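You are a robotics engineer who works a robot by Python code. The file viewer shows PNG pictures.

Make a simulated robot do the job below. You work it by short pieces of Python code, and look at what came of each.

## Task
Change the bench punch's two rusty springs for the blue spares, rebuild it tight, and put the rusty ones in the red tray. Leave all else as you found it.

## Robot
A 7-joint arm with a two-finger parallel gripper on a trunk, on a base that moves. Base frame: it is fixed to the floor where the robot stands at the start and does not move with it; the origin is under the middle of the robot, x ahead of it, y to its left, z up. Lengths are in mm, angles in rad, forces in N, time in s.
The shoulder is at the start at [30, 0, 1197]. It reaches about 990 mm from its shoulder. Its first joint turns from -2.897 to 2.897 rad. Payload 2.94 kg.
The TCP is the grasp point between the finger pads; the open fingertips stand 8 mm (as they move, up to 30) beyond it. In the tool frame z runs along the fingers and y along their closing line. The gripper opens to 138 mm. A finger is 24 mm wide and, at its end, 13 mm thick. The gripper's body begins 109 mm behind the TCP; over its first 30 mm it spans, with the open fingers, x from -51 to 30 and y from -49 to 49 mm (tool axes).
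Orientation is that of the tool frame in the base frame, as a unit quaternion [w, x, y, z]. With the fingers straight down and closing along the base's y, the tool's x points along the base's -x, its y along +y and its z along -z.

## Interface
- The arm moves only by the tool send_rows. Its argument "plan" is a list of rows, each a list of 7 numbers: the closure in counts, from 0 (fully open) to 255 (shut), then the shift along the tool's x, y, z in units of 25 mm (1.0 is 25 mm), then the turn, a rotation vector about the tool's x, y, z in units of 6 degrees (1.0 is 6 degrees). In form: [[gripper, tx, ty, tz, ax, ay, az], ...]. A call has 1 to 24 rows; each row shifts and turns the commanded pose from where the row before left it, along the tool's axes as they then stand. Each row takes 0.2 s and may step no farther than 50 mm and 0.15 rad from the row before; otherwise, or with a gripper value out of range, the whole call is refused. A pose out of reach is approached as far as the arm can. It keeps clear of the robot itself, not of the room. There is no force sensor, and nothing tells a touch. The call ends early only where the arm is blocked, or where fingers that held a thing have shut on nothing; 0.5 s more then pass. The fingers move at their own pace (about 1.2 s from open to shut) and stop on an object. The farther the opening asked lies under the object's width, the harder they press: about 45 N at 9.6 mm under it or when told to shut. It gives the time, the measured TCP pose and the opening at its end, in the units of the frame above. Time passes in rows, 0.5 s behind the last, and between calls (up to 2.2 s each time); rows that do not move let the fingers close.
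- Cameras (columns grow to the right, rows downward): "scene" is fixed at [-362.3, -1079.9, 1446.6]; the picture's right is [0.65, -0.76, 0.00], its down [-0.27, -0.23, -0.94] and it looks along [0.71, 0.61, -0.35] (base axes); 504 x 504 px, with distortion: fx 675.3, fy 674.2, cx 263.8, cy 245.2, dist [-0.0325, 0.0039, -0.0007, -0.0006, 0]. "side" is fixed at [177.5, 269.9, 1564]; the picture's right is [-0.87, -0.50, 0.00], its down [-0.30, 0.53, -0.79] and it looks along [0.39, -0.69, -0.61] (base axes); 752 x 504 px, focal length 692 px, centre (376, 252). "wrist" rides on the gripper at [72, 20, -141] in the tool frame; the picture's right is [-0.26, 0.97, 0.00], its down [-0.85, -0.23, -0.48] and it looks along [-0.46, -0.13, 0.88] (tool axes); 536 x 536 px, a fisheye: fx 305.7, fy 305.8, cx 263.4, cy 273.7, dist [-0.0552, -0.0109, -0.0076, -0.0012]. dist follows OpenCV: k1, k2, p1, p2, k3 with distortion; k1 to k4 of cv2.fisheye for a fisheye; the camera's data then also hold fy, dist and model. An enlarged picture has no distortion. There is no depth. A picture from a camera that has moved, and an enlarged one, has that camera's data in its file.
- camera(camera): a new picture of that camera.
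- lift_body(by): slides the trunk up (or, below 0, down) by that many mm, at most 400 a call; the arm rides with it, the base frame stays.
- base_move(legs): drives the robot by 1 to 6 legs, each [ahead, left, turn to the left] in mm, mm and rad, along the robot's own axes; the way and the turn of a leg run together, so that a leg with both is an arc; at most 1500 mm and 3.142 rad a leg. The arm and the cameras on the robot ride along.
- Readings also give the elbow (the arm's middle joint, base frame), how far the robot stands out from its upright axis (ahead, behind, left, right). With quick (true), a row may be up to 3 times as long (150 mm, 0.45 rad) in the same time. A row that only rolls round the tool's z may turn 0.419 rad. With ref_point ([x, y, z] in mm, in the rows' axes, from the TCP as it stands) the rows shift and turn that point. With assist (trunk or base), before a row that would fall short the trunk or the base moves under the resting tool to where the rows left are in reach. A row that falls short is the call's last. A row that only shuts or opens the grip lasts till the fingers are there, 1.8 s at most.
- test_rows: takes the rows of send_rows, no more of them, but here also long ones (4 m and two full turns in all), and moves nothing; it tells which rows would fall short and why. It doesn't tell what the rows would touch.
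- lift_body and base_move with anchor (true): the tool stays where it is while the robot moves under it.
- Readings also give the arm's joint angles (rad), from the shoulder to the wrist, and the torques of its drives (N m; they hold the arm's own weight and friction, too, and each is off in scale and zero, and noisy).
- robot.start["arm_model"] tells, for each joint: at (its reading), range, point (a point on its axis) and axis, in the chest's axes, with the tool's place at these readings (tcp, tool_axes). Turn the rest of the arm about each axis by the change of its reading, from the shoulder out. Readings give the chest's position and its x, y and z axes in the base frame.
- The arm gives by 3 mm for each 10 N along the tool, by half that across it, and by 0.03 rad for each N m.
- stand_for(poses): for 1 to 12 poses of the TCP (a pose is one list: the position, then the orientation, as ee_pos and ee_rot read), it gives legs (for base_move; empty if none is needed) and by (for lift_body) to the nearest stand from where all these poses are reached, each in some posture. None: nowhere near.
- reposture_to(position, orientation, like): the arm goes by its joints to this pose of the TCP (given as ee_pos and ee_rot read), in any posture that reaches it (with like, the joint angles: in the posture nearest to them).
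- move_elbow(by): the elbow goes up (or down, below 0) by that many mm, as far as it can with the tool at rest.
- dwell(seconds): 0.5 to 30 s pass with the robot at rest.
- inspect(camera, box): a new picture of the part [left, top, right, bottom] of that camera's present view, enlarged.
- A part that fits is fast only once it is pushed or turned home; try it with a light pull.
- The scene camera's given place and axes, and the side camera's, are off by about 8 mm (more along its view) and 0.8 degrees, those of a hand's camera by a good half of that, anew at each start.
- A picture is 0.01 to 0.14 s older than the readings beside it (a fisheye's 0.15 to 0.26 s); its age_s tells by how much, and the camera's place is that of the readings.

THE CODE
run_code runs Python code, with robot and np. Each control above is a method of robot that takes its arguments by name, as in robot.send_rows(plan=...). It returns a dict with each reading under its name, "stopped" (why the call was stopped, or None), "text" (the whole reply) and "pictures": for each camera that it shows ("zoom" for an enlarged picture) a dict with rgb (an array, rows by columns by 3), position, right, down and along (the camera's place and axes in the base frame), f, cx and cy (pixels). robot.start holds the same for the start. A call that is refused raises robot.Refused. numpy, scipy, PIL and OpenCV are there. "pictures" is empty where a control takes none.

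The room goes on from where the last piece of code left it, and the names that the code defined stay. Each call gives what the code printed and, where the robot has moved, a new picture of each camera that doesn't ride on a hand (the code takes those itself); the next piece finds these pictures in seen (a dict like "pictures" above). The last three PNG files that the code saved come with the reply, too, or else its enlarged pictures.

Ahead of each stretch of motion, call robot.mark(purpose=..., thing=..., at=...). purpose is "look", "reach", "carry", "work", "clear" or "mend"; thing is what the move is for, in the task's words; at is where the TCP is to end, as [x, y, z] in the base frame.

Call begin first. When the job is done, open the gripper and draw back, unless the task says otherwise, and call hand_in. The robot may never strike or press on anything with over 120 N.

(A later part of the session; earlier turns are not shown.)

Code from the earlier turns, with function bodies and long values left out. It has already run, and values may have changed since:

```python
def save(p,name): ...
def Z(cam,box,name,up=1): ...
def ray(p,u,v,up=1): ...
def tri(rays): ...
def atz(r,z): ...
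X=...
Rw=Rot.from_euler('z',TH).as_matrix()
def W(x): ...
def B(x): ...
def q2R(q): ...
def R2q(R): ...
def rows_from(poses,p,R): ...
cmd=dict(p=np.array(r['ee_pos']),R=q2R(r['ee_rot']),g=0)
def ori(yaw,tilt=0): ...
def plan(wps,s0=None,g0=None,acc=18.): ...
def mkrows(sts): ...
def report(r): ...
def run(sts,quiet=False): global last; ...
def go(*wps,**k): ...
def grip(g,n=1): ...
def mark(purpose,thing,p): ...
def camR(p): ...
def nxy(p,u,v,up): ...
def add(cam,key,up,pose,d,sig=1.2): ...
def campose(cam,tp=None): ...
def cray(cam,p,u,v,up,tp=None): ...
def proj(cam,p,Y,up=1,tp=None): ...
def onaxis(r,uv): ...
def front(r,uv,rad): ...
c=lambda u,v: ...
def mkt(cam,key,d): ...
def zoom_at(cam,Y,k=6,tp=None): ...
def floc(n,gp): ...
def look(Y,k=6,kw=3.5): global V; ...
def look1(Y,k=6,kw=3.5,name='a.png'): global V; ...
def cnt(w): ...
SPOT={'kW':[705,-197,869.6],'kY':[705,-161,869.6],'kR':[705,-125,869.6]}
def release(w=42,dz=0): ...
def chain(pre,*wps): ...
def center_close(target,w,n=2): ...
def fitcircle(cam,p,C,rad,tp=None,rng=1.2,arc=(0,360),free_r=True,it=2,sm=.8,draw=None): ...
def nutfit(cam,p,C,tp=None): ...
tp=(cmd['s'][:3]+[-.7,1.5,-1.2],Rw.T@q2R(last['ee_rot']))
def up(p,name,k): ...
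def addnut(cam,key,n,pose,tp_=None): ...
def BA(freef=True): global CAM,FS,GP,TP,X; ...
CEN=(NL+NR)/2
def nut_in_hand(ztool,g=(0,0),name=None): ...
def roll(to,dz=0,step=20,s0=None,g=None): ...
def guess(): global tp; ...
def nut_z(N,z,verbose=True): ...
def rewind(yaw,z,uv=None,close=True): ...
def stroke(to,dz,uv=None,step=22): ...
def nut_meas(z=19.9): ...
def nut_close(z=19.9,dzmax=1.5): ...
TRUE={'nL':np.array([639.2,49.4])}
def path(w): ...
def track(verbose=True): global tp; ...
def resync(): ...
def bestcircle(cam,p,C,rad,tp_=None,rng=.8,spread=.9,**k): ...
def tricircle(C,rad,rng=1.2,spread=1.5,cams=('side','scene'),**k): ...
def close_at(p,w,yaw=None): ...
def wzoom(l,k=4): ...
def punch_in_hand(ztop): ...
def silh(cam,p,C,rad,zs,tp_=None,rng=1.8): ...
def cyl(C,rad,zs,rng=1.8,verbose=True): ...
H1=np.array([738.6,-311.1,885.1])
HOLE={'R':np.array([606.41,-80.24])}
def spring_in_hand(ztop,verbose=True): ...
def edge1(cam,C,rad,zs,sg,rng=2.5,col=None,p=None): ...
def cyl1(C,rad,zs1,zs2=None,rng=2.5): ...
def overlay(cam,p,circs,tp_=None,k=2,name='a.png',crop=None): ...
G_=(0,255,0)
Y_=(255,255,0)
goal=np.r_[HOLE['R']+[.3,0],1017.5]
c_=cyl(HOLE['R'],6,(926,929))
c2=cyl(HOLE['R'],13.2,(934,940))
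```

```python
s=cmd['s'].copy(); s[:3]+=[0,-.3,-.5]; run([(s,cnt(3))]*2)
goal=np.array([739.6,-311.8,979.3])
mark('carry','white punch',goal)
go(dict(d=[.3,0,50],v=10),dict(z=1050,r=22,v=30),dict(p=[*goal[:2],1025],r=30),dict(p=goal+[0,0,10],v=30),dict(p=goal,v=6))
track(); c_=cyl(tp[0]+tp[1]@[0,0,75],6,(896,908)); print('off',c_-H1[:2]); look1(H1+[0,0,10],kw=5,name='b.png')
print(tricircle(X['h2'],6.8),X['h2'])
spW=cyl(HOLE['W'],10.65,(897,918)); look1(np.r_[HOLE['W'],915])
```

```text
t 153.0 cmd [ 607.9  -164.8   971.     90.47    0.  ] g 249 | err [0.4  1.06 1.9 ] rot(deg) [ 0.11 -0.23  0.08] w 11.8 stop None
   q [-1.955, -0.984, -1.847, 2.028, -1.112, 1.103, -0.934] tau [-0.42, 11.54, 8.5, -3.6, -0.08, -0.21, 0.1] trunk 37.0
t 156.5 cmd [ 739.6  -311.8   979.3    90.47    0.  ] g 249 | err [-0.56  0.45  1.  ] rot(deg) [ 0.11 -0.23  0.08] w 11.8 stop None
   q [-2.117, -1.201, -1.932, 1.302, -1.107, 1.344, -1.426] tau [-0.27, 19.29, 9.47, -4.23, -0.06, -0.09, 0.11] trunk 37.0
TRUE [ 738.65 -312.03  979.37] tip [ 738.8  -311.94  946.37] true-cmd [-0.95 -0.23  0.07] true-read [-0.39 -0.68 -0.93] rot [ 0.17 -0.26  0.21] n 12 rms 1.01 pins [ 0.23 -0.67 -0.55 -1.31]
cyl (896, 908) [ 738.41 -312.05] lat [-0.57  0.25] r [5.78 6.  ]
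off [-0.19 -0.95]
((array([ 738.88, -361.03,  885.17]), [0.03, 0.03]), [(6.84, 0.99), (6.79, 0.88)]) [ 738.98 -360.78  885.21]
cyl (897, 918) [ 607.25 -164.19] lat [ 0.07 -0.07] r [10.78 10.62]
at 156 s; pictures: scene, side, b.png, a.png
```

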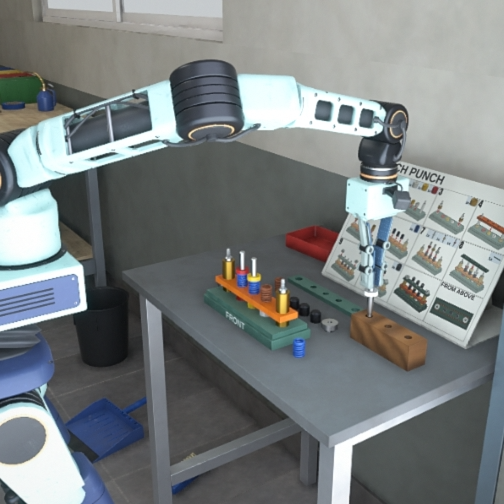

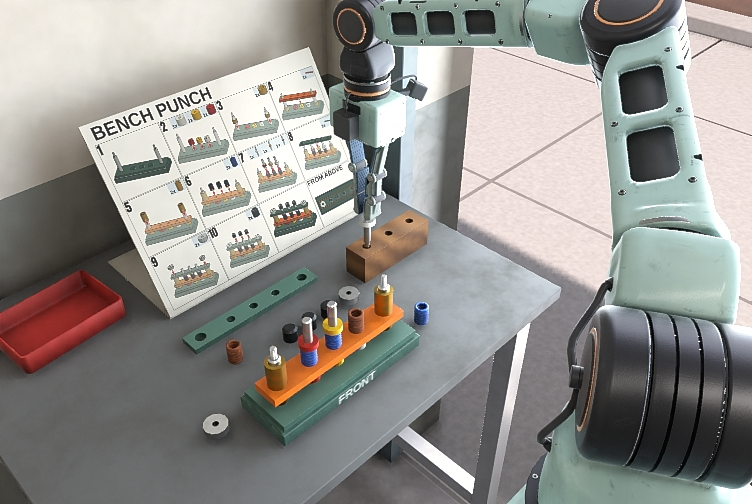

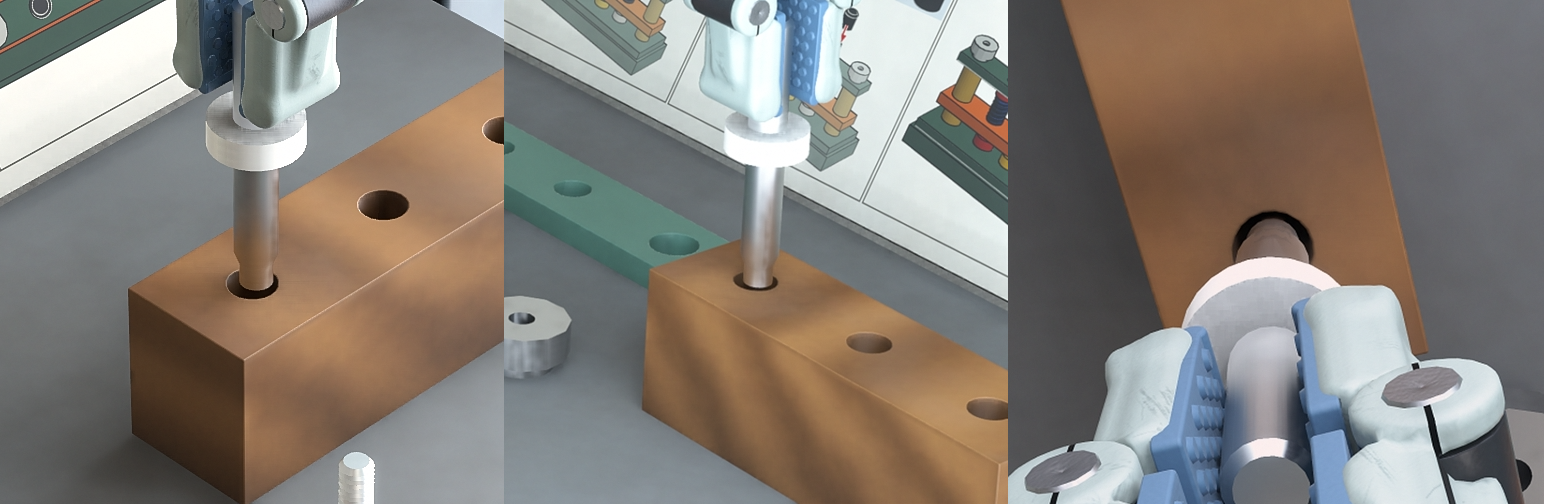

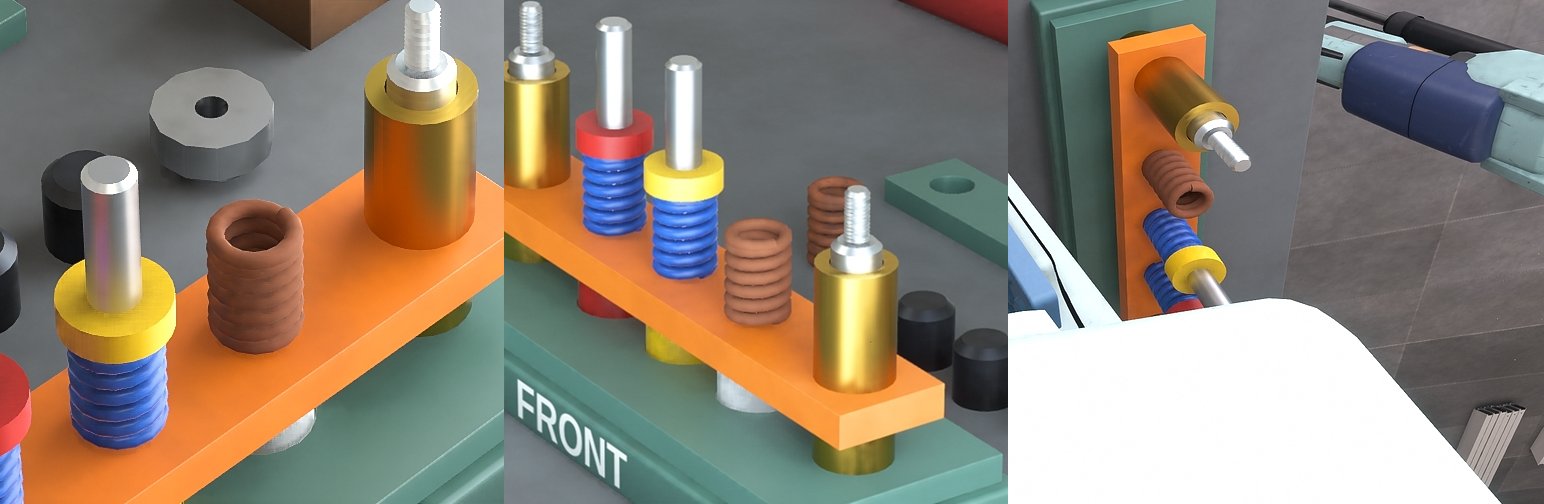

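```python
mark('carry','white punch',[739.8,-310.9,933.3])
go(dict(d=[.15,.9,-3],v=3),dict(d=[0,0,-10],v=5),dict(z=938,v=10),dict(z=933.3,v=4)); track()
assert tp[0][2]<935
mark('reach','right rusty spring',[*spW,934])
run(chain(release(34),dict(z=985,v=35,r=15),dict(p=[680,-245,1022],r=40),dict(p=[*(spW+[-.2,-.6]),1020],r=22),dict(z=955,v=35),dict(z=934,v=12)))
track(); spring_in_hand(tp[0][2]-923.2); look1(np.r_[HOLE['W'],915],kw=5)
```

```text
t 158.3 cmd [ 739.75 -310.9   933.3    90.47    0.  ] g 249 | err [0.29 0.44 1.7 ] rot(deg) [ 0.11 -0.23  0.08] w 11.8 stop None
   q [-2.128, -1.262, -1.974, 1.314, -1.152, 1.279, -1.405] tau [-0.59, 18.86, 9.84, -3.89, -0.14, -0.16, 0.08] trunk 37.0
TRUE [ 739.51 -311.06  935.18] tip [ 739.71 -310.92  902.18] true-cmd [-0.24 -0.16  1.88] true-read [-0.52 -0.6   0.18] rot [ 0.23 -0.34  0.15] n 10 rms 0.57 pins [ 0.3  -0.43 -0.48 -1.  ]
Traceback (most recent call last):
  File "code53", line 3, in <module>
    assert tp[0][2]<935
           ^^^^^^^^^^^^
AssertionError
at 158 s; pictures: scene, side, 502_zoom.png, 503_zoom.png, 504_zoom.png
```

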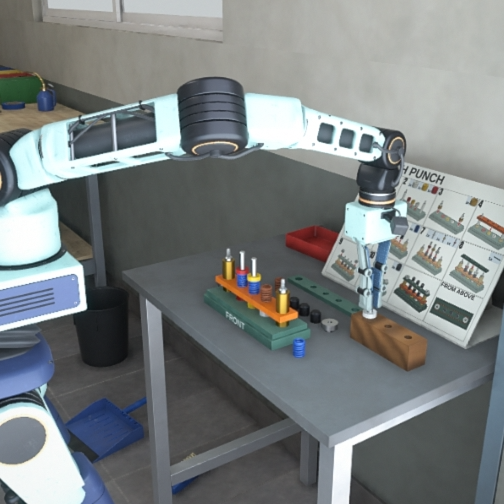

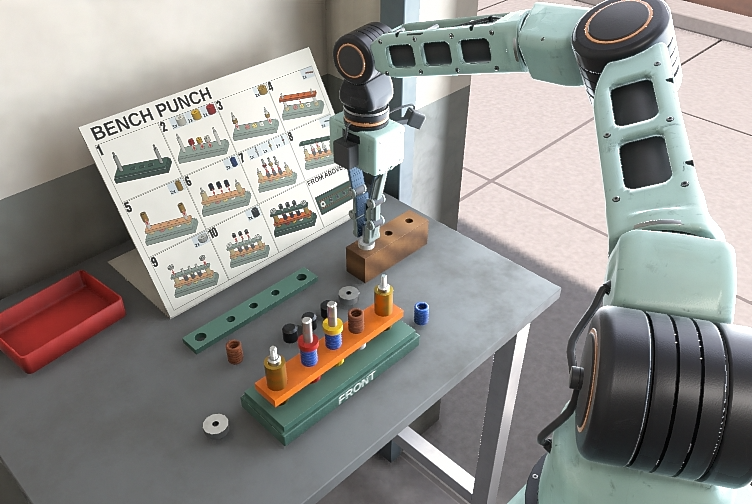

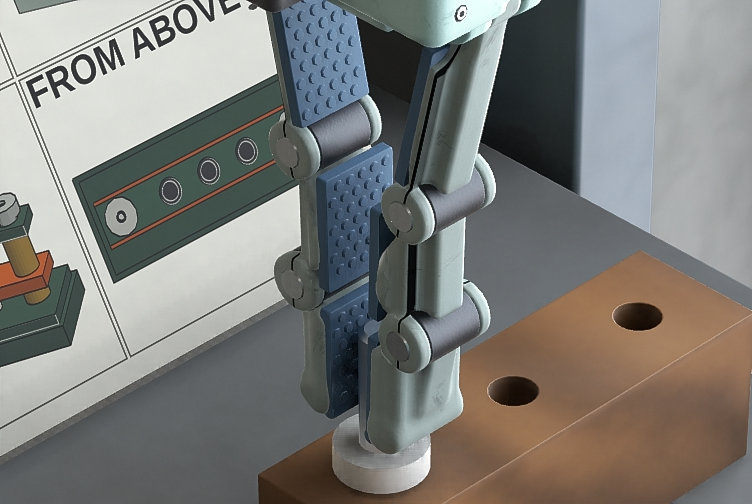

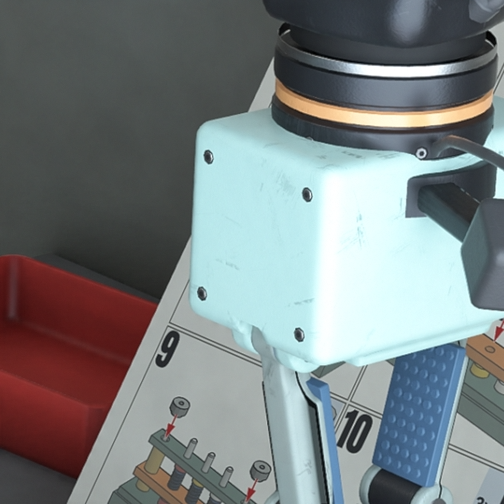

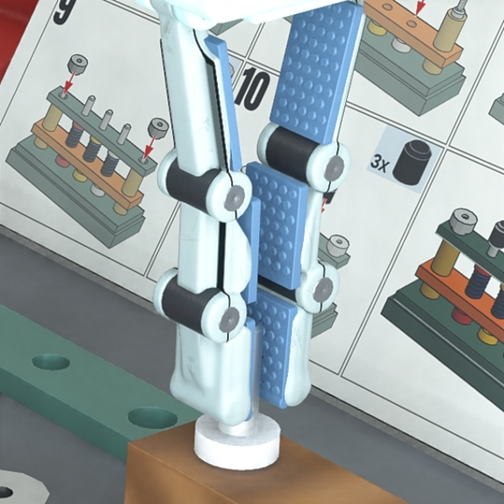

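```python
mark('reach','right rusty spring',[*spW,934])
run(chain(release(34,-1.4),dict(z=985,v=35,r=15),dict(p=[680,-245,1022],r=40),dict(p=[*(spW+[-.2,-.6]),1020],r=22),dict(z=955,v=35),dict(z=934,v=12)))
track(); spring_in_hand(tp[0][2]-923.2); look1(np.r_[HOLE['W'],915],kw=5)
```

```text
t 161.8 cmd [ 607.05 -164.79  934.     90.47    0.  ] g 192 | err [0.67 0.89 1.  ] rot(deg) [ 0.11 -0.23  0.24] w 33.9 stop None
   q [-1.988, -1.035, -1.925, 2.04, -1.194, 1.047, -0.895] tau [-0.04, 11.95, 8.4, -2.94, -0.15, -0.29, 0.11] trunk 37.0
TRUE [ 606.46 -164.84  934.5 ] tip [ 606.53 -164.76  901.5 ] true-cmd [-0.59 -0.05  0.5 ] true-read [-1.26 -0.94 -0.5 ] rot [ 0.14 -0.12  0.23] n 14 rms 0.71 pins [-0.    0.27 -0.25  0.15]
spring in tool (array([-1.88, -1.51, 13.4 ]), 10.7, 0.97) (array([-1.73, -1.46, 13.4 ]), 10.83, 1.01)
at 162 s; pictures: scene, side, a.png
```

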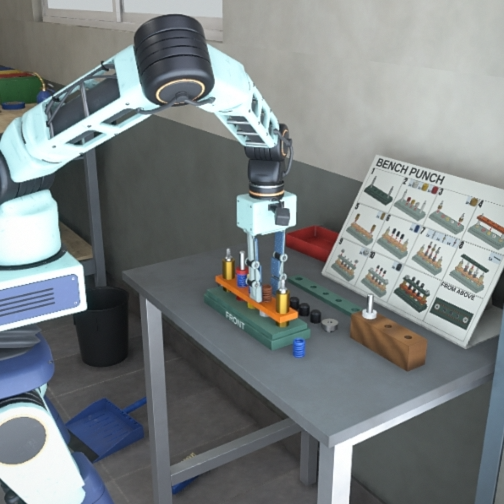

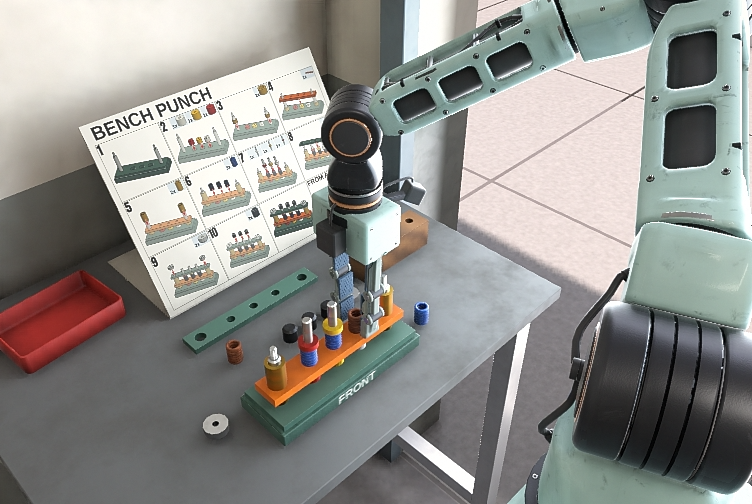

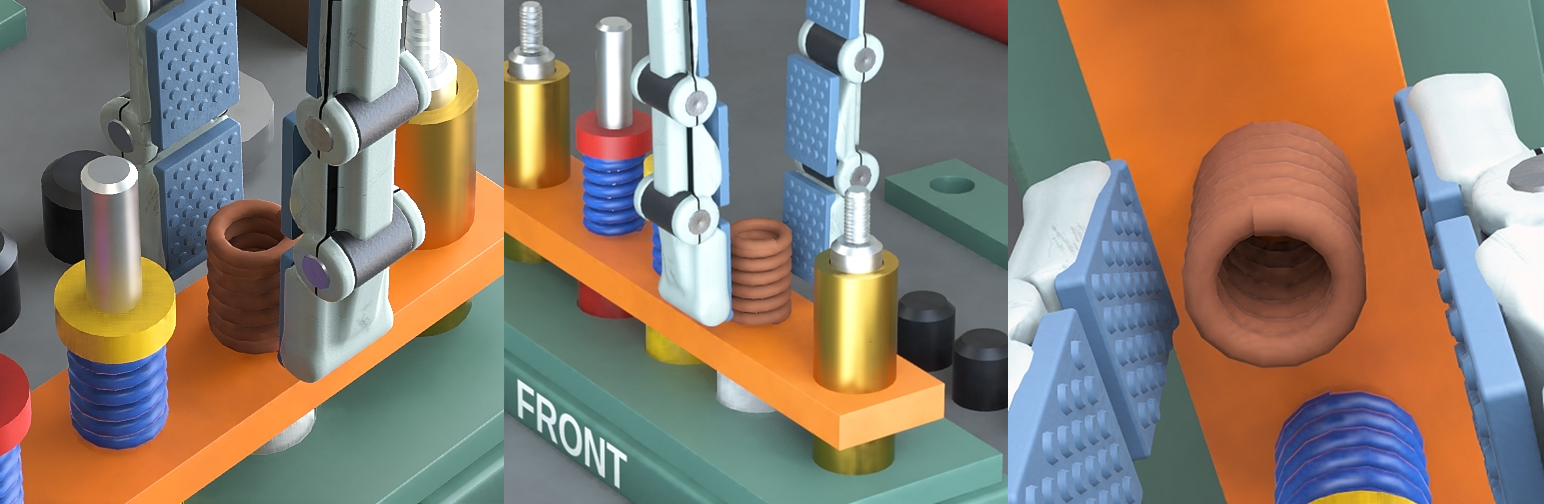

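```python
s=cmd['s'].copy(); s[:3]+=[.9,.6,0]; run([(s,cnt(14))]*2)
sp1=np.array([595.5,-285.8])
SPOT['rW']=np.array([596,-326,875.6])
mark('carry','right rusty spring',SPOT['rW'])
go(dict(d=[0,0,15],v=14),dict(z=1032,r=22),dict(p=[600,-280,1025],r=40),dict(p=[596,-326,960],r=35),dict(z=886),dict(z=875.6,v=6))
track(); look1(np.array([596,-305,855.]),kw=3.5)
h=tricircle([*HOLE['W'],893.6],6.53,spread=.6,rng=.8); print(h); HOLE['W']=h[0][0][:2]
```

```text
t 162.2 cmd [ 607.95 -164.19  934.     90.47    0.  ] g 229 | err [-0.87  0.01  0.9 ] rot(deg) [ 0.02 -0.16  0.24] w 22.0 stop None
   q [-1.991, -1.035, -1.925, 2.039, -1.194, 1.047, -0.894] tau [-0.36, 12.07, 8.41, -2.91, -0.12, -0.12, 0.13] trunk 37.0
t 165.1 cmd [ 596.   -326.    875.6    90.47    0.  ] g 229 | err [ 0.57 -1.5   0.4 ] rot(deg) [ 0.18 -0.14  0.08] w 22.0 stop None
   q [-1.782, -1.204, -2.028, 1.826, -1.286, 1.058, -1.278] tau [-0.48, 14.02, 8.56, -2.34, -0.12, -0.23, 0.02] trunk 37.0
TRUE [ 595.56 -326.81  877.04] tip [ 595.59 -326.81  844.04] true-cmd [-0.44 -0.81  1.44] true-read [-1.01  0.69  1.04] rot [ 0.01 -0.06  0.13] n 10 rms 0.91 pins [-0.67 -0.5  -0.75 -0.47]
((array([ 607.15, -164.24,  893.53]), [0.02, 0.02]), [(6.58, 0.89), (6.57, 0.75)])
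at 165 s; pictures: scene, side, a.png
```

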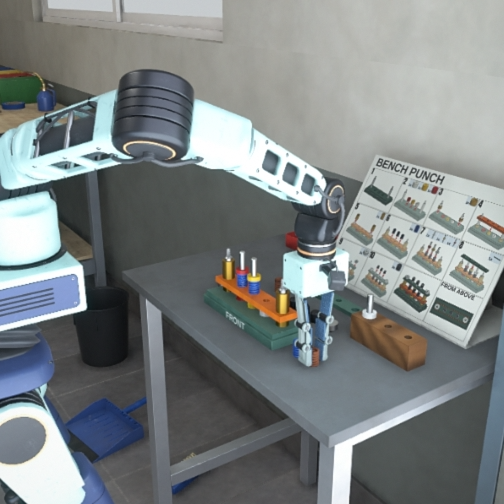

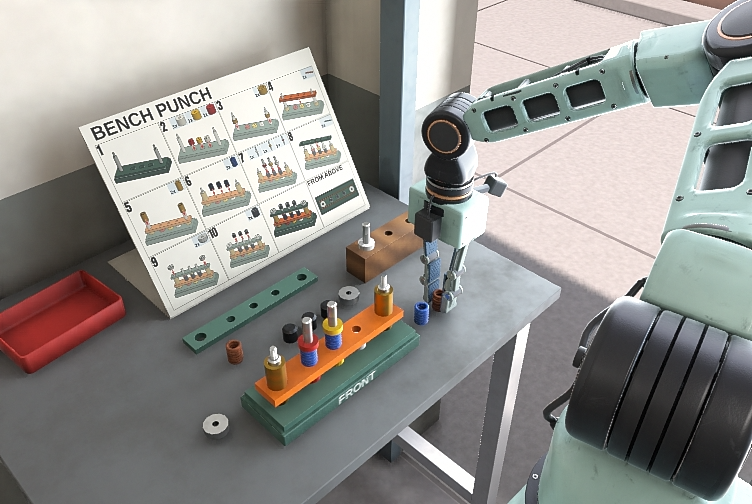

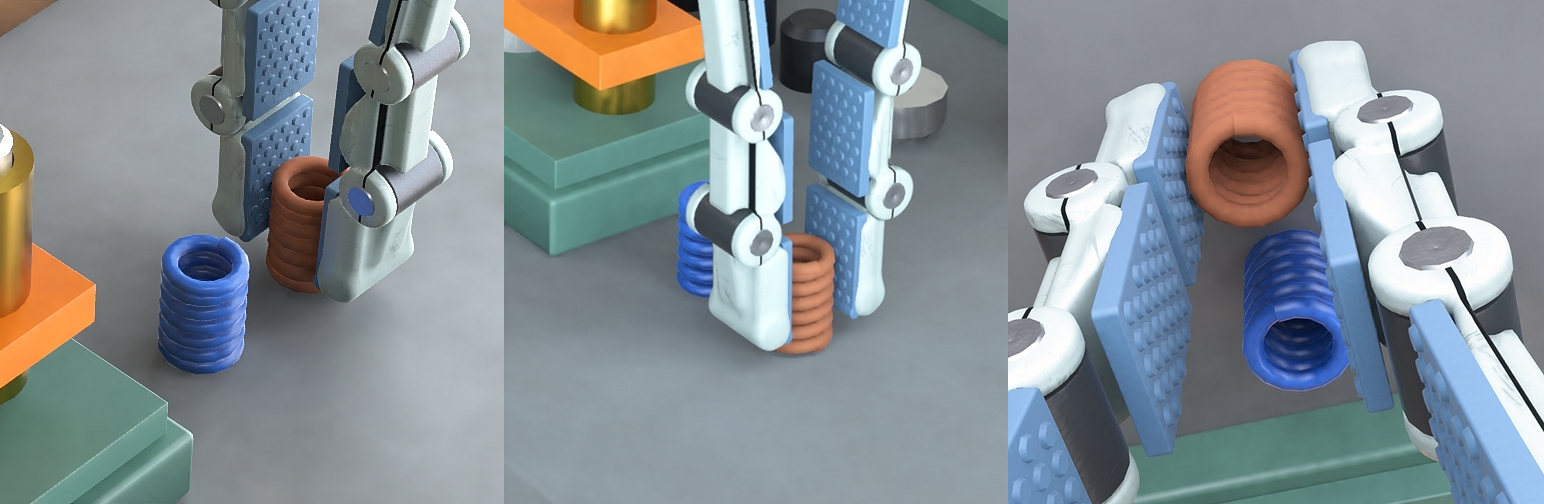

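```python
d=sp1-tp[0][:2]; TRUE['rW']=tp[0][:2].copy()
mark('reach','blue spare spring',[*sp1,875])
run(chain(release(36,-.8),dict(d=[*d,0],v=16)))
track(); c_=spring_in_hand(tp[0][2]-865.1); zg=tp[0][2]-835.45
e=(Rw.T@cmd['R']@np.r_[c_[0]+1.2,c_[1]+.5,0])[:2]; e2=sp1+[.3,0]-tp[0][:2]; print(e,e2); assert np.abs(e).max()<2.5
s=cmd['s'].copy(); s[:2]+=(e+e2)/2; run([(s,cnt(13))]*2)
goal=np.r_[HOLE['W']+[.7,0],893.6+zg+1.5]
mark('carry','blue spare spring',goal)
go(dict(d=[0,0,20],v=20),dict(z=1030,r=35),dict(p=[*goal[:2],1030],r=22),dict(p=goal+[0,0,15],v=35),dict(p=goal,v=8))
track(); c_=spring_in_hand(zg-29.6); print('spring by wrist',tp[0]+tp[1]@(c_+[1.4,.9,0]),HOLE['W']); look1(np.r_[HOLE['W'],905],kw=5,name='c.png')
zb=tp[0][2]-zg; print('bottom',zb)
cyl1(HOLE['W'],10.6,(zb+3,zb+18),(zb+3,zb+25))
cs=[([*HOLE['W'],zb+27.5],10.7,G_),([*HOLE['W'],zb+2.1],10.7,G_),([*HOLE['W'],893.6],6.53,Y_)]
overlay('side',V['side'],cs,k=4,name='a.png',crop=420);overlay('scene',V['scene'],cs,k=6,name='b.png',crop=420)
```

```text
t 166.8 cmd [ 595.94 -284.99  874.8    90.47    0.  ] g 189 | err [1.02 0.51 0.9 ] rot(deg) [ 0.02 -0.16  0.24] w 35.9 stop None
   q [-1.826, -1.183, -2.028, 1.909, -1.312, 1.031, -1.152] tau [0.29, 14.2, 9.33, -2.21, -0.02, -0.21, 0.02] trunk 37.0
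TRUE [ 595.95 -285.43  874.47] tip [ 596.06 -285.45  841.47] true-cmd [ 0.01 -0.44 -0.33] true-read [-1.02 -0.95 -1.23] rot [-0.03 -0.19  0.25] n 11 rms 0.93 pins [-0.09  0.27 -0.09  0.42]
spring in tool (array([ 1.04,  0.91, 11.47]), 10.7, 0.47) (array([ 0.8 ,  0.67, 11.47]), 10.4, 0.61)
[-1.39 -2.25] [-0.15 -0.37]
t 167.3 cmd [ 595.17 -286.3   874.8    90.47    0.  ] g 231 | err [0.38 0.92 1.5 ] rot(deg) [ 0.02 -0.16  0.24] w 21.1 stop None
   q [-1.822, -1.183, -2.028, 1.909, -1.312, 1.031, -1.154] tau [-0.27, 14.04, 8.86, -2.26, 0.0, -0.14, 0.04] trunk 37.0
t 170.4 cmd [ 607.85 -164.24  934.12   90.47    0.  ] g 231 | err [-0.85  0.35  0.48] rot(deg) [ 0.02 -0.16  0.24] w 21.1 stop None
   q [-1.991, -1.031, -1.929, 2.04, -1.192, 1.045, -0.894] tau [-1.17, 12.38, 8.93, -2.53, -0.1, -0.24, 0.14] trunk 37.0
TRUE [ 606.83 -164.38  933.89] tip [ 606.93 -164.38  900.89] true-cmd [-1.02 -0.14 -0.23] true-read [-0.16 -0.48 -0.71] rot [-0.01 -0.16  0.25] n 14 rms 0.71 pins [-0.62 -0.43 -0.72 -0.49]
spring in tool (array([-1.12, -0.5 , 11.52]), 10.7, 0.85) (array([-1.1 , -0.47, 11.52]), 10.72, 0.79)
spring by wrist [ 606.46 -164.66  922.37] [ 607.15 -164.24]
bottom 894.8743268481577
one-sided offset [-0.57 -0.22] lat -0.55 0.35
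at 170 s; pictures: scene, side, c.png, a.png, b.png
```

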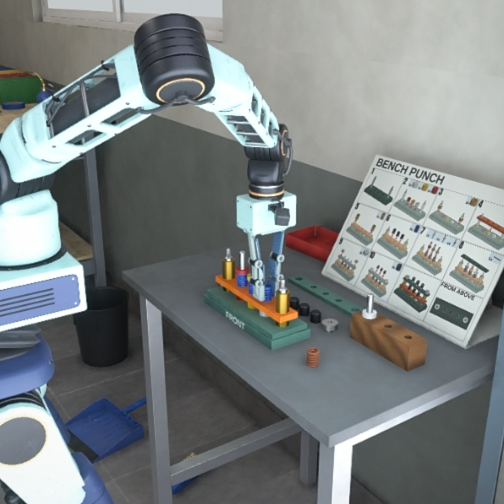

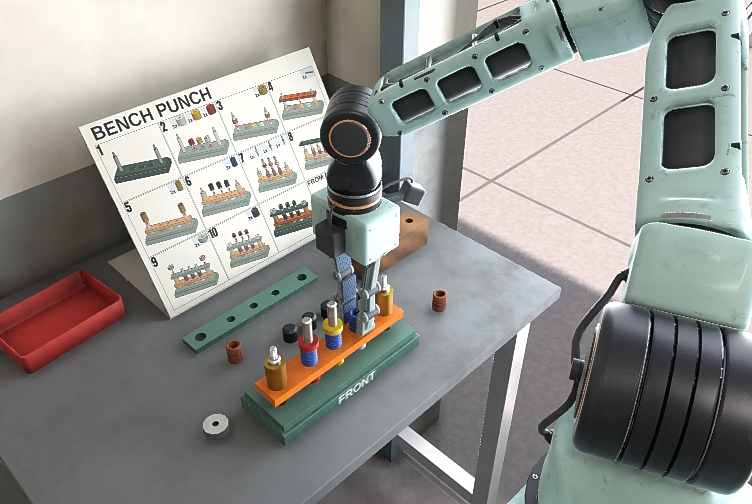

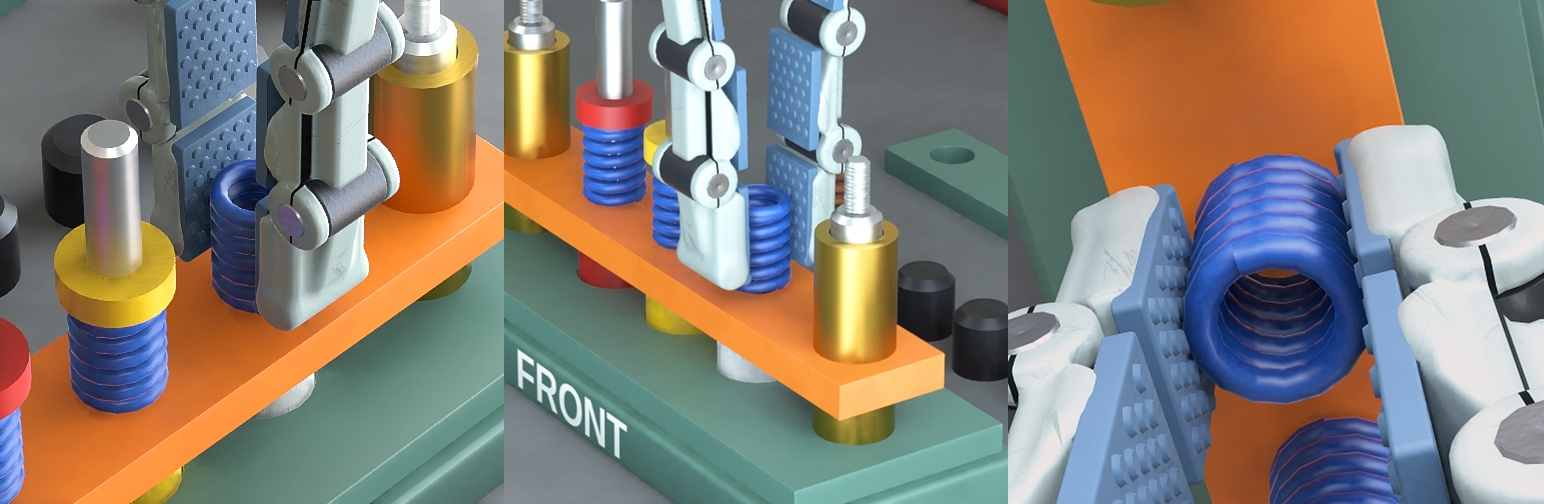

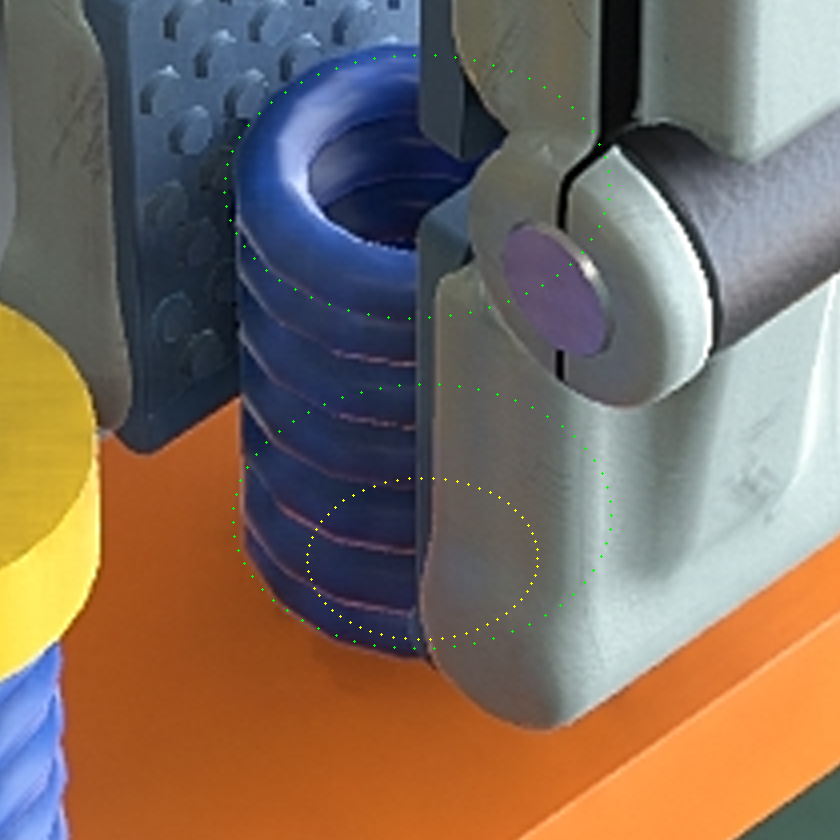

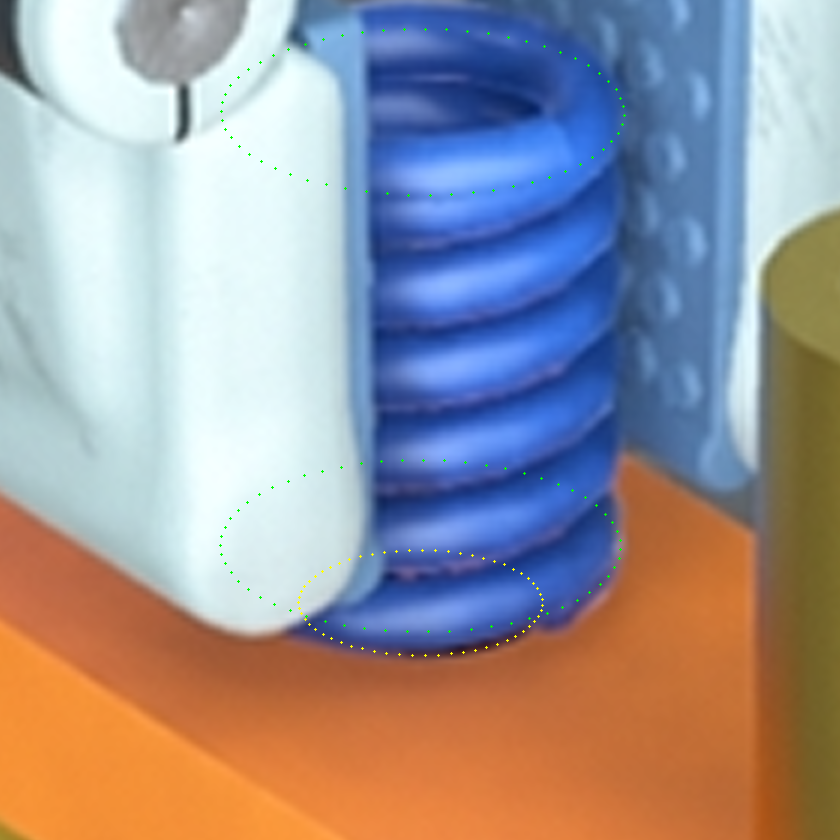

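```python
pre=plan([dict(d=[.2,.4,-1.4],v=1.2)]); pre.append((pre[-1][0].copy(),cnt(32))); run(pre)
mark('reach','white punch',[*H1[:2],933])
go(dict(z=965,v=25),dict(z=1022,r=25),dict(p=[680,-245,1022],r=40),dict(p=[739.5,-311.3,992],r=18),dict(z=950,v=30),dict(z=932.8,v=12))
track(); spW2=cyl(HOLE['W'],10.65,(897,918)); print('spring off',spW2-HOLE['W'])
a,b=punch_in_hand(tp[0][2]-929.6); look1(H1+[0,0,25],kw=5,name='b.png'); look1(np.r_[HOLE['W'],915])
```

```text
t 171.3 cmd [ 608.05 -163.84  932.72   90.47    0.  ] g 196 | err [-1.03  0.99  1.78] rot(deg) [ 0.02 -0.16  0.24] w 32.0 stop None
   q [-1.995, -1.033, -1.932, 2.04, -1.197, 1.042, -0.89] tau [-0.56, 12.02, 8.53, -2.95, -0.09, -0.14, 0.1] trunk 37.0
t 174.2 cmd [ 739.5  -311.3   932.8    90.47    0.  ] g 196 | err [-0.69  0.41  1.9 ] rot(deg) [ 0.02 -0.16  0.24] w 32.4 stop None
   q [-2.129, -1.258, -1.979, 1.318, -1.15, 1.276, -1.405] tau [-0.28, 18.54, 9.22, -3.35, -0.2, -0.2, 0.16] trunk 37.0
TRUE [ 738.94 -311.08  933.42] tip [ 739.13 -311.05  900.42] true-cmd [-0.56  0.22  0.62] true-read [ 0.13 -0.18 -1.28] rot [ 0.04 -0.33  0.15] n 11 rms 0.72 pins [ 0.13  0.96 -0.33  0.68]
cyl (897, 918) [ 606.62 -164.57] lat [-0.6   0.25] r [10.7  10.65]
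spring off [-0.53 -0.33]
top (array([-0.57, -1.1 ,  3.82]), 4.49, 1.01) collar (array([-0.71, -1.24, 40.12]), 13.2, 0.89)
at 174 s; pictures: scene, side, b.png, a.png
```

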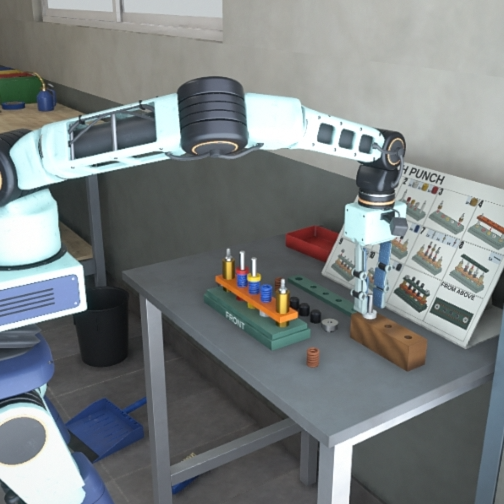

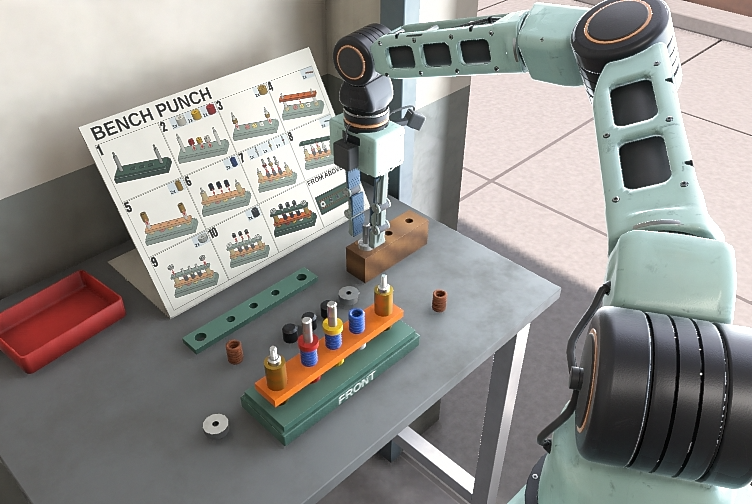

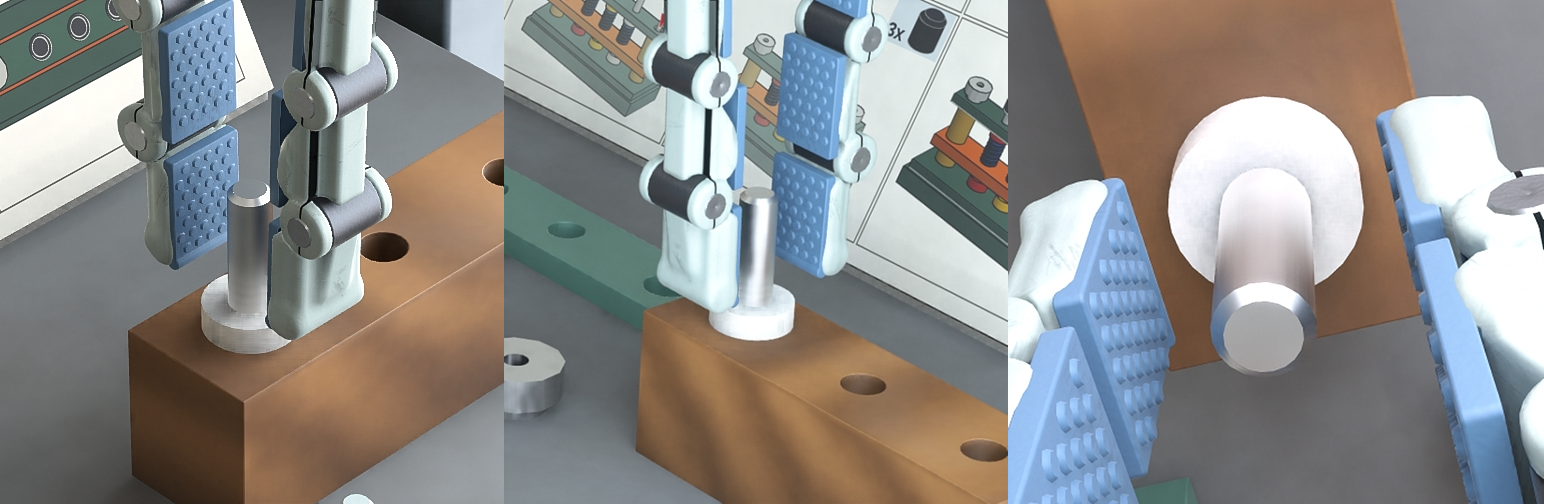

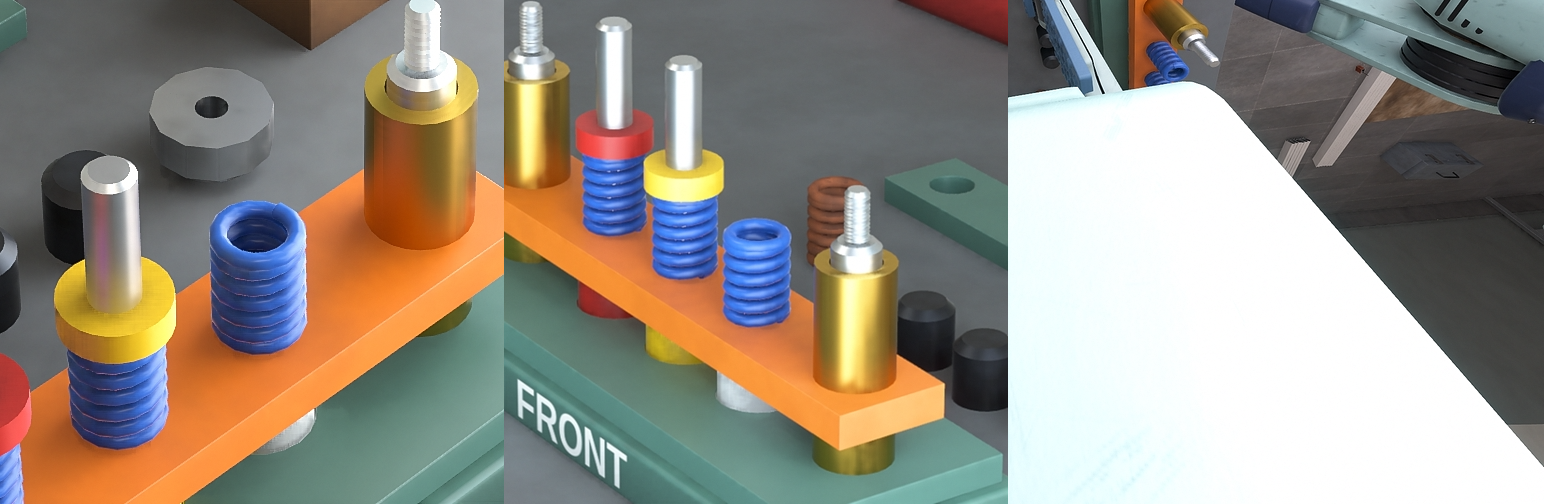

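```python
s=cmd['s'].copy(); s[:3]+=[.6,.5,0]; run([(s,cnt(3))]*2); zcol=tp[0][2]-885.1
goal=np.r_[spW2+[1,-.2],1019]
mark('carry','white punch',goal)
go(dict(d=[-.2,0,50],v=14),dict(z=1015,r=20),dict(p=[675,-205,1050],r=45),dict(p=goal+[0,0,24],r=14),dict(p=goal,v=8))
track(); c_=cyl(tp[0]+tp[1]@[0,0,75],6,(938,950)); c2=cyl(tp[0]+tp[1]@[0,0,55],6,(955,963)); print('off spring',c_-spW2,'hole',c_-HOLE['W']); look1(np.r_[HOLE['W'],935],kw=5)
```

```text
t 175.1 cmd [ 740.1  -310.8   932.8    90.47    0.  ] g 249 | err [-0.32 -0.24  1.6 ] rot(deg) [-0.07 -0.09  0.24] w 11.7 stop None
   q [-2.133, -1.26, -1.981, 1.312, -1.15, 1.278, -1.407] tau [-1.35, 18.28, 9.66, -3.57, 0.0, -0.45, 0.02] trunk 37.0
t 178.3 cmd [ 607.62 -164.77 1019.     90.47    0.  ] g 249 | err [0.38 0.63 1.3 ] rot(deg) [-0.07 -0.09  0.24] w 11.7 stop None
   q [-1.906, -0.922, -1.751, 2.005, -1.016, 1.176, -0.988] tau [0.01, 10.8, 9.0, -4.57, -0.08, -0.2, 0.09] trunk 37.0
TRUE [ 606.53 -164.85 1018.95] tip [ 606.6  -164.87  985.95] true-cmd [-1.09 -0.08 -0.05] true-read [-1.47 -0.71 -1.35] rot [-0.04 -0.13  0.17] n 14 rms 0.60 pins [-0.75 -1.43 -0.78 -1.67]
cyl (938, 950) [ 606.27 -164.5 ] lat [0.   0.58] r [5.8  6.17]
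cyl (955, 963) [ 606.15 -164.56] lat [-0.1  0.6] r [5.95 6.15]
off spring [-0.35  0.06] hole [-0.87 -0.26]
at 178 s; pictures: scene, side, a.png
```

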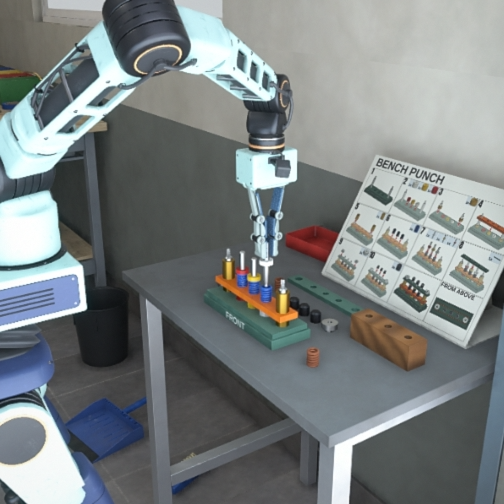

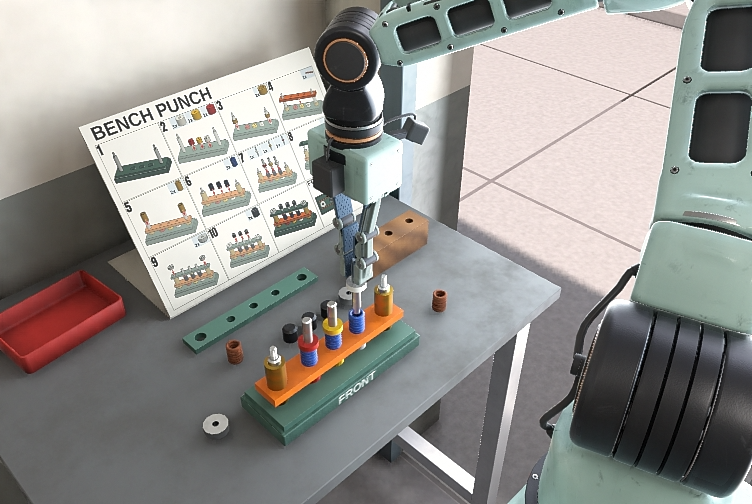

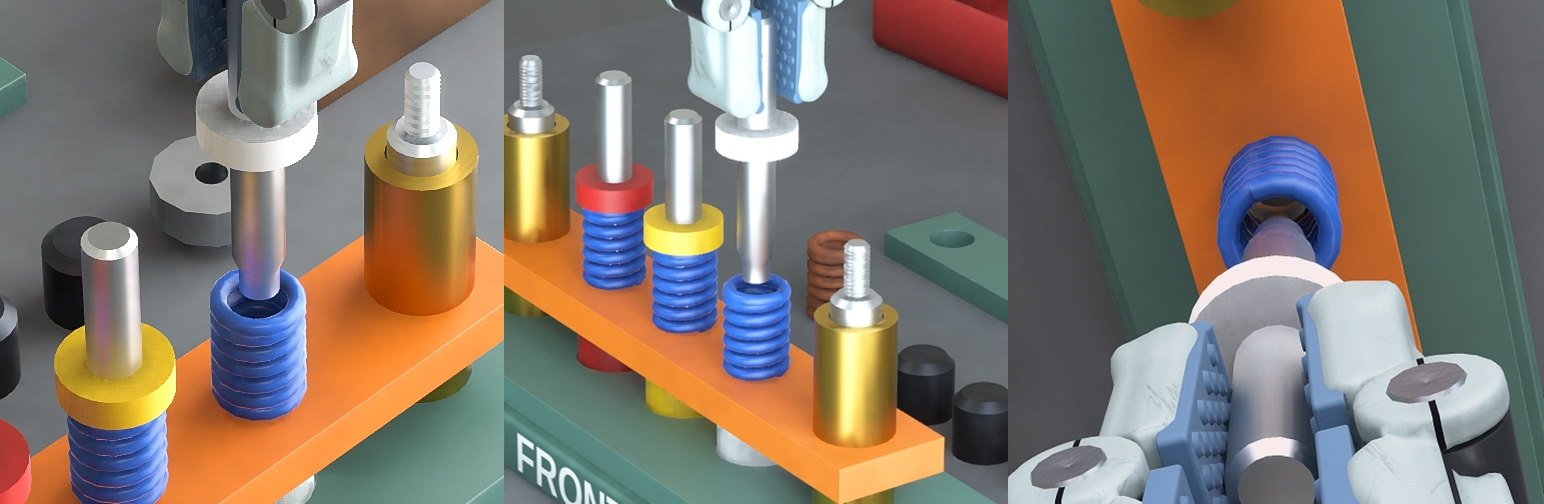

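```python
mark('carry','white punch',[*HOLE['W'],971.5])
go(dict(d=[.3,0,-5],v=4),dict(d=[0,0,-9],v=5),dict(d=[.4,.25,-14],v=7),dict(z=982,v=5))
track(); c_=cyl(HOLE['W'],6,(926,929)); c2=cyl(HOLE['W'],13.1,(935,941)); print('off',c_-HOLE['W'],c2-HOLE['W']); punch_in_hand(3.8); look1(np.r_[HOLE['W'],925],kw=5)
```

```text
t 180.1 cmd [ 608.32 -164.52  982.     90.47    0.  ] g 249 | err [0.24 0.22 0.1 ] rot(deg) [-0.05 -0.25  0.24] w 11.7 stop None
   q [-1.946, -0.967, -1.831, 2.023, -1.089, 1.115, -0.951] tau [0.08, 11.52, 8.83, -3.61, -0.17, -0.16, 0.03] trunk 37.0
TRUE [ 608.24 -165.03  982.05] tip [ 608.33 -165.05  949.05] true-cmd [-0.08 -0.52  0.05] true-read [-0.32 -0.74 -0.05] rot [-0.03 -0.17  0.22] n 14 rms 0.58 pins [-0.65 -1.37 -0.75 -1.55]
cyl (926, 929) [ 608.91 -163.42] lat [ 1.8 -1. ] r [6.   6.15]
cyl (935, 941) [ 607.95 -164.84] lat [ 0.1 -1. ] r [13.  13.1]
off [1.77 0.82] [ 0.8 -0.6]
top (array([-0.7, -0.2,  3.8]), 4.5, 0.92) collar (array([ 1.8 ,  0.78, 40.1 ]), 13.2, 0.81)
at 180 s; pictures: scene, side, a.png
```

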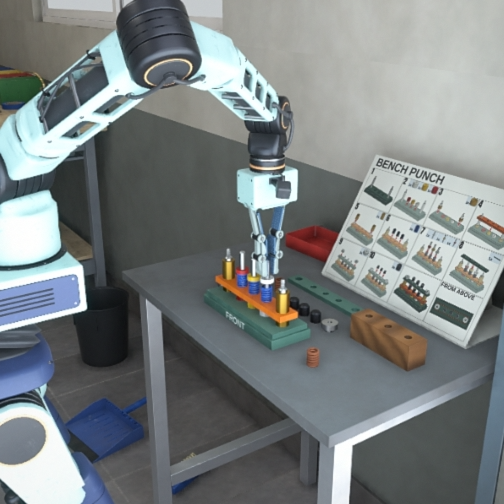

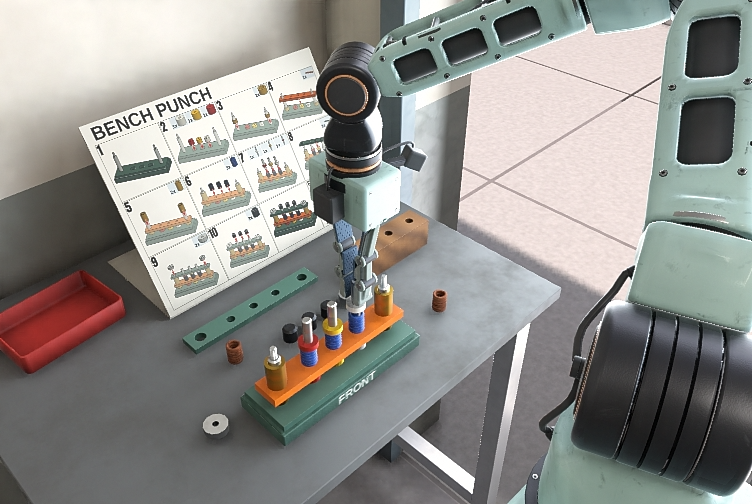

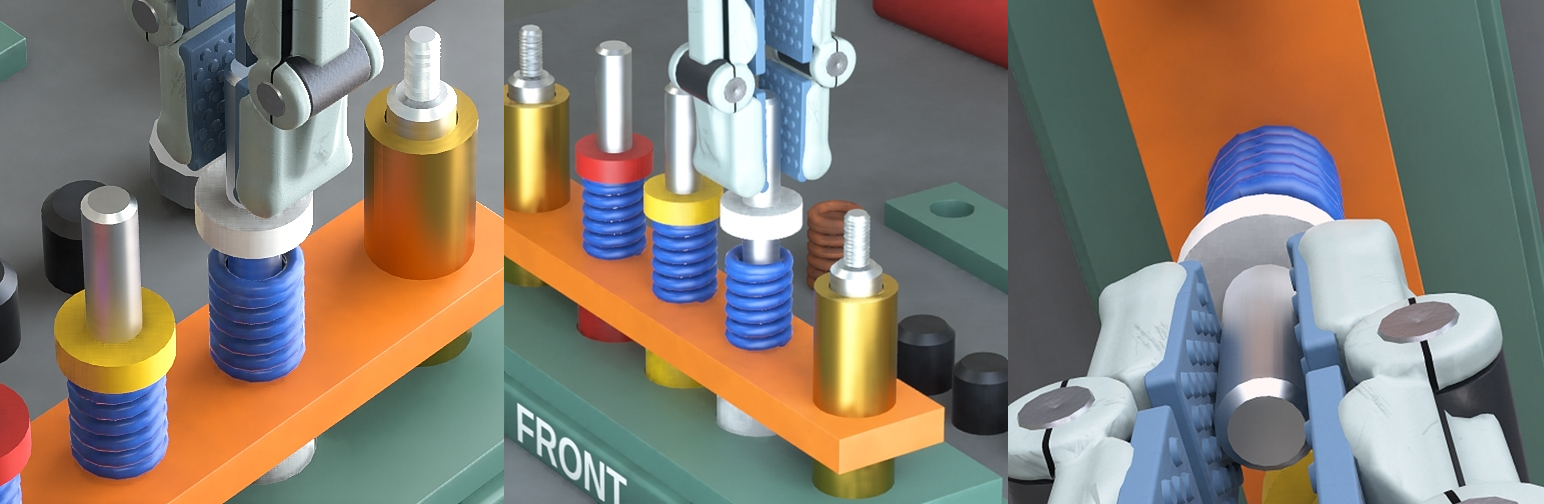

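```python
go(dict(d=[-.75,.55,-1.5],v=1.8),dict(z=970.9,v=3.2)); track(); punch_in_hand(3.8)
assert tp[0][2]<972.8
PL=np.array([789.67,-121.77])
mark('reach','top plate',[*PL,870])
run(chain(release(32),dict(z=990,v=25),dict(z=1028,r=22,g=cnt(48)),dict(p=[*(PL+[.2,-.8]),1000],r=70),dict(z=886),dict(z=870,v=10)))
track(); look1(np.r_[PL,845],k=4,kw=2.5)
def plate_in_hand(z):
    p=wzoom([5,0,z],2.2); out=[]
    for x in(42,0,-42): out.append(bestcircle('wrist',p,[x,0,z],6.7,rng=1.,spread=1.2))
    o=CAM['wrist'][0]; k=84/np.linalg.norm(out[0][0]-out[2][0]); H=np.array([o+(c[0]-o)*k for c in out])
    print('holes',[(c[0][:2],c[1],c[2]) for c in out],'scaled mid',H.mean(0),'yaw',np.degrees(np.arctan2(*(H[0]-H[2])[[1,0]]))); return out,H
plate_in_hand(tp[0][2]-844.9)
TOPS={}
for k_,g_ in(('R',HOLE['R']),('Y',[606.45,-122.1]),('W',HOLE['W'])):
    h=tricircle([*g_,967.8],4.47,spread=.7,rng=.7); print(k_,h); TOPS[k_]=h[0][0]
```

```text
t 181.4 cmd [ 607.57 -163.97  970.9    90.47    0.  ] g 249 | err [-0.46  0.42  2.2 ] rot(deg) [-0.07 -0.09  0.24] w 11.7 stop None
   q [-1.958, -0.977, -1.854, 2.03, -1.11, 1.098, -0.935] tau [-0.77, 10.93, 8.31, -3.79, -0.1, -0.17, 0.02] trunk 37.0
TRUE [ 607.05 -163.7   972.18] tip [ 607.17 -163.71  939.18] true-cmd [-0.52  0.27  1.28] true-read [-0.06 -0.15 -0.92] rot [-0.02 -0.2   0.2 ] n 14 rms 0.51 pins [-0.78 -1.42 -0.69 -1.56]
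top (array([-0.7, -0.2,  3.8]), 4.5, 0.92) collar (array([ 1.78,  0.76, 40.1 ]), 13.2, 0.83)
t 184.8 cmd [ 789.87 -122.57  870.     90.47    0.  ] g 166 | err [-0.52  1.14  0.1 ] rot(deg) [-0.07 -0.09  0.24] w 47.9 stop None
   q [-2.485, -1.339, -2.059, 1.3, -1.192, 1.182, -1.073] tau [-0.08, 19.14, 9.23, -3.25, -0.05, -0.21, 0.08] trunk 37.0
TRUE [ 789.97 -122.31  869.51] tip [ 790.01 -122.33  836.51] true-cmd [ 0.1   0.26 -0.49] true-read [ 0.62 -0.88 -0.59] rot [-0.04 -0.07  0.18] n 8 rms 1.01 pins [ 0.   -0.   -1.59  2.08]
holes [(array([41.74,  0.25]), 6.52, 0.9), (array([-0.14,  0.21]), 6.57, 0.92), (array([-41.96,   0.13]), 6.55, 0.96)] scaled mid [-0.38  0.13 25.2 ] yaw 0.07777769917881892
R ((array([606.24, -80.35, 967.72]), [0.03, 0.03]), [(4.47, 0.82), (4.47, 0.76)])
Y ((array([ 606.56, -122.05,  967.71]), [0.03, 0.03]), [(4.46, 0.86), (4.53, 0.64)])
W ((array([ 606.89, -163.54,  967.74]), [0.01, 0.01]), [(4.46, 0.9), (4.53, 0.71)])
at 185 s; pictures: scene, side, a.png
```

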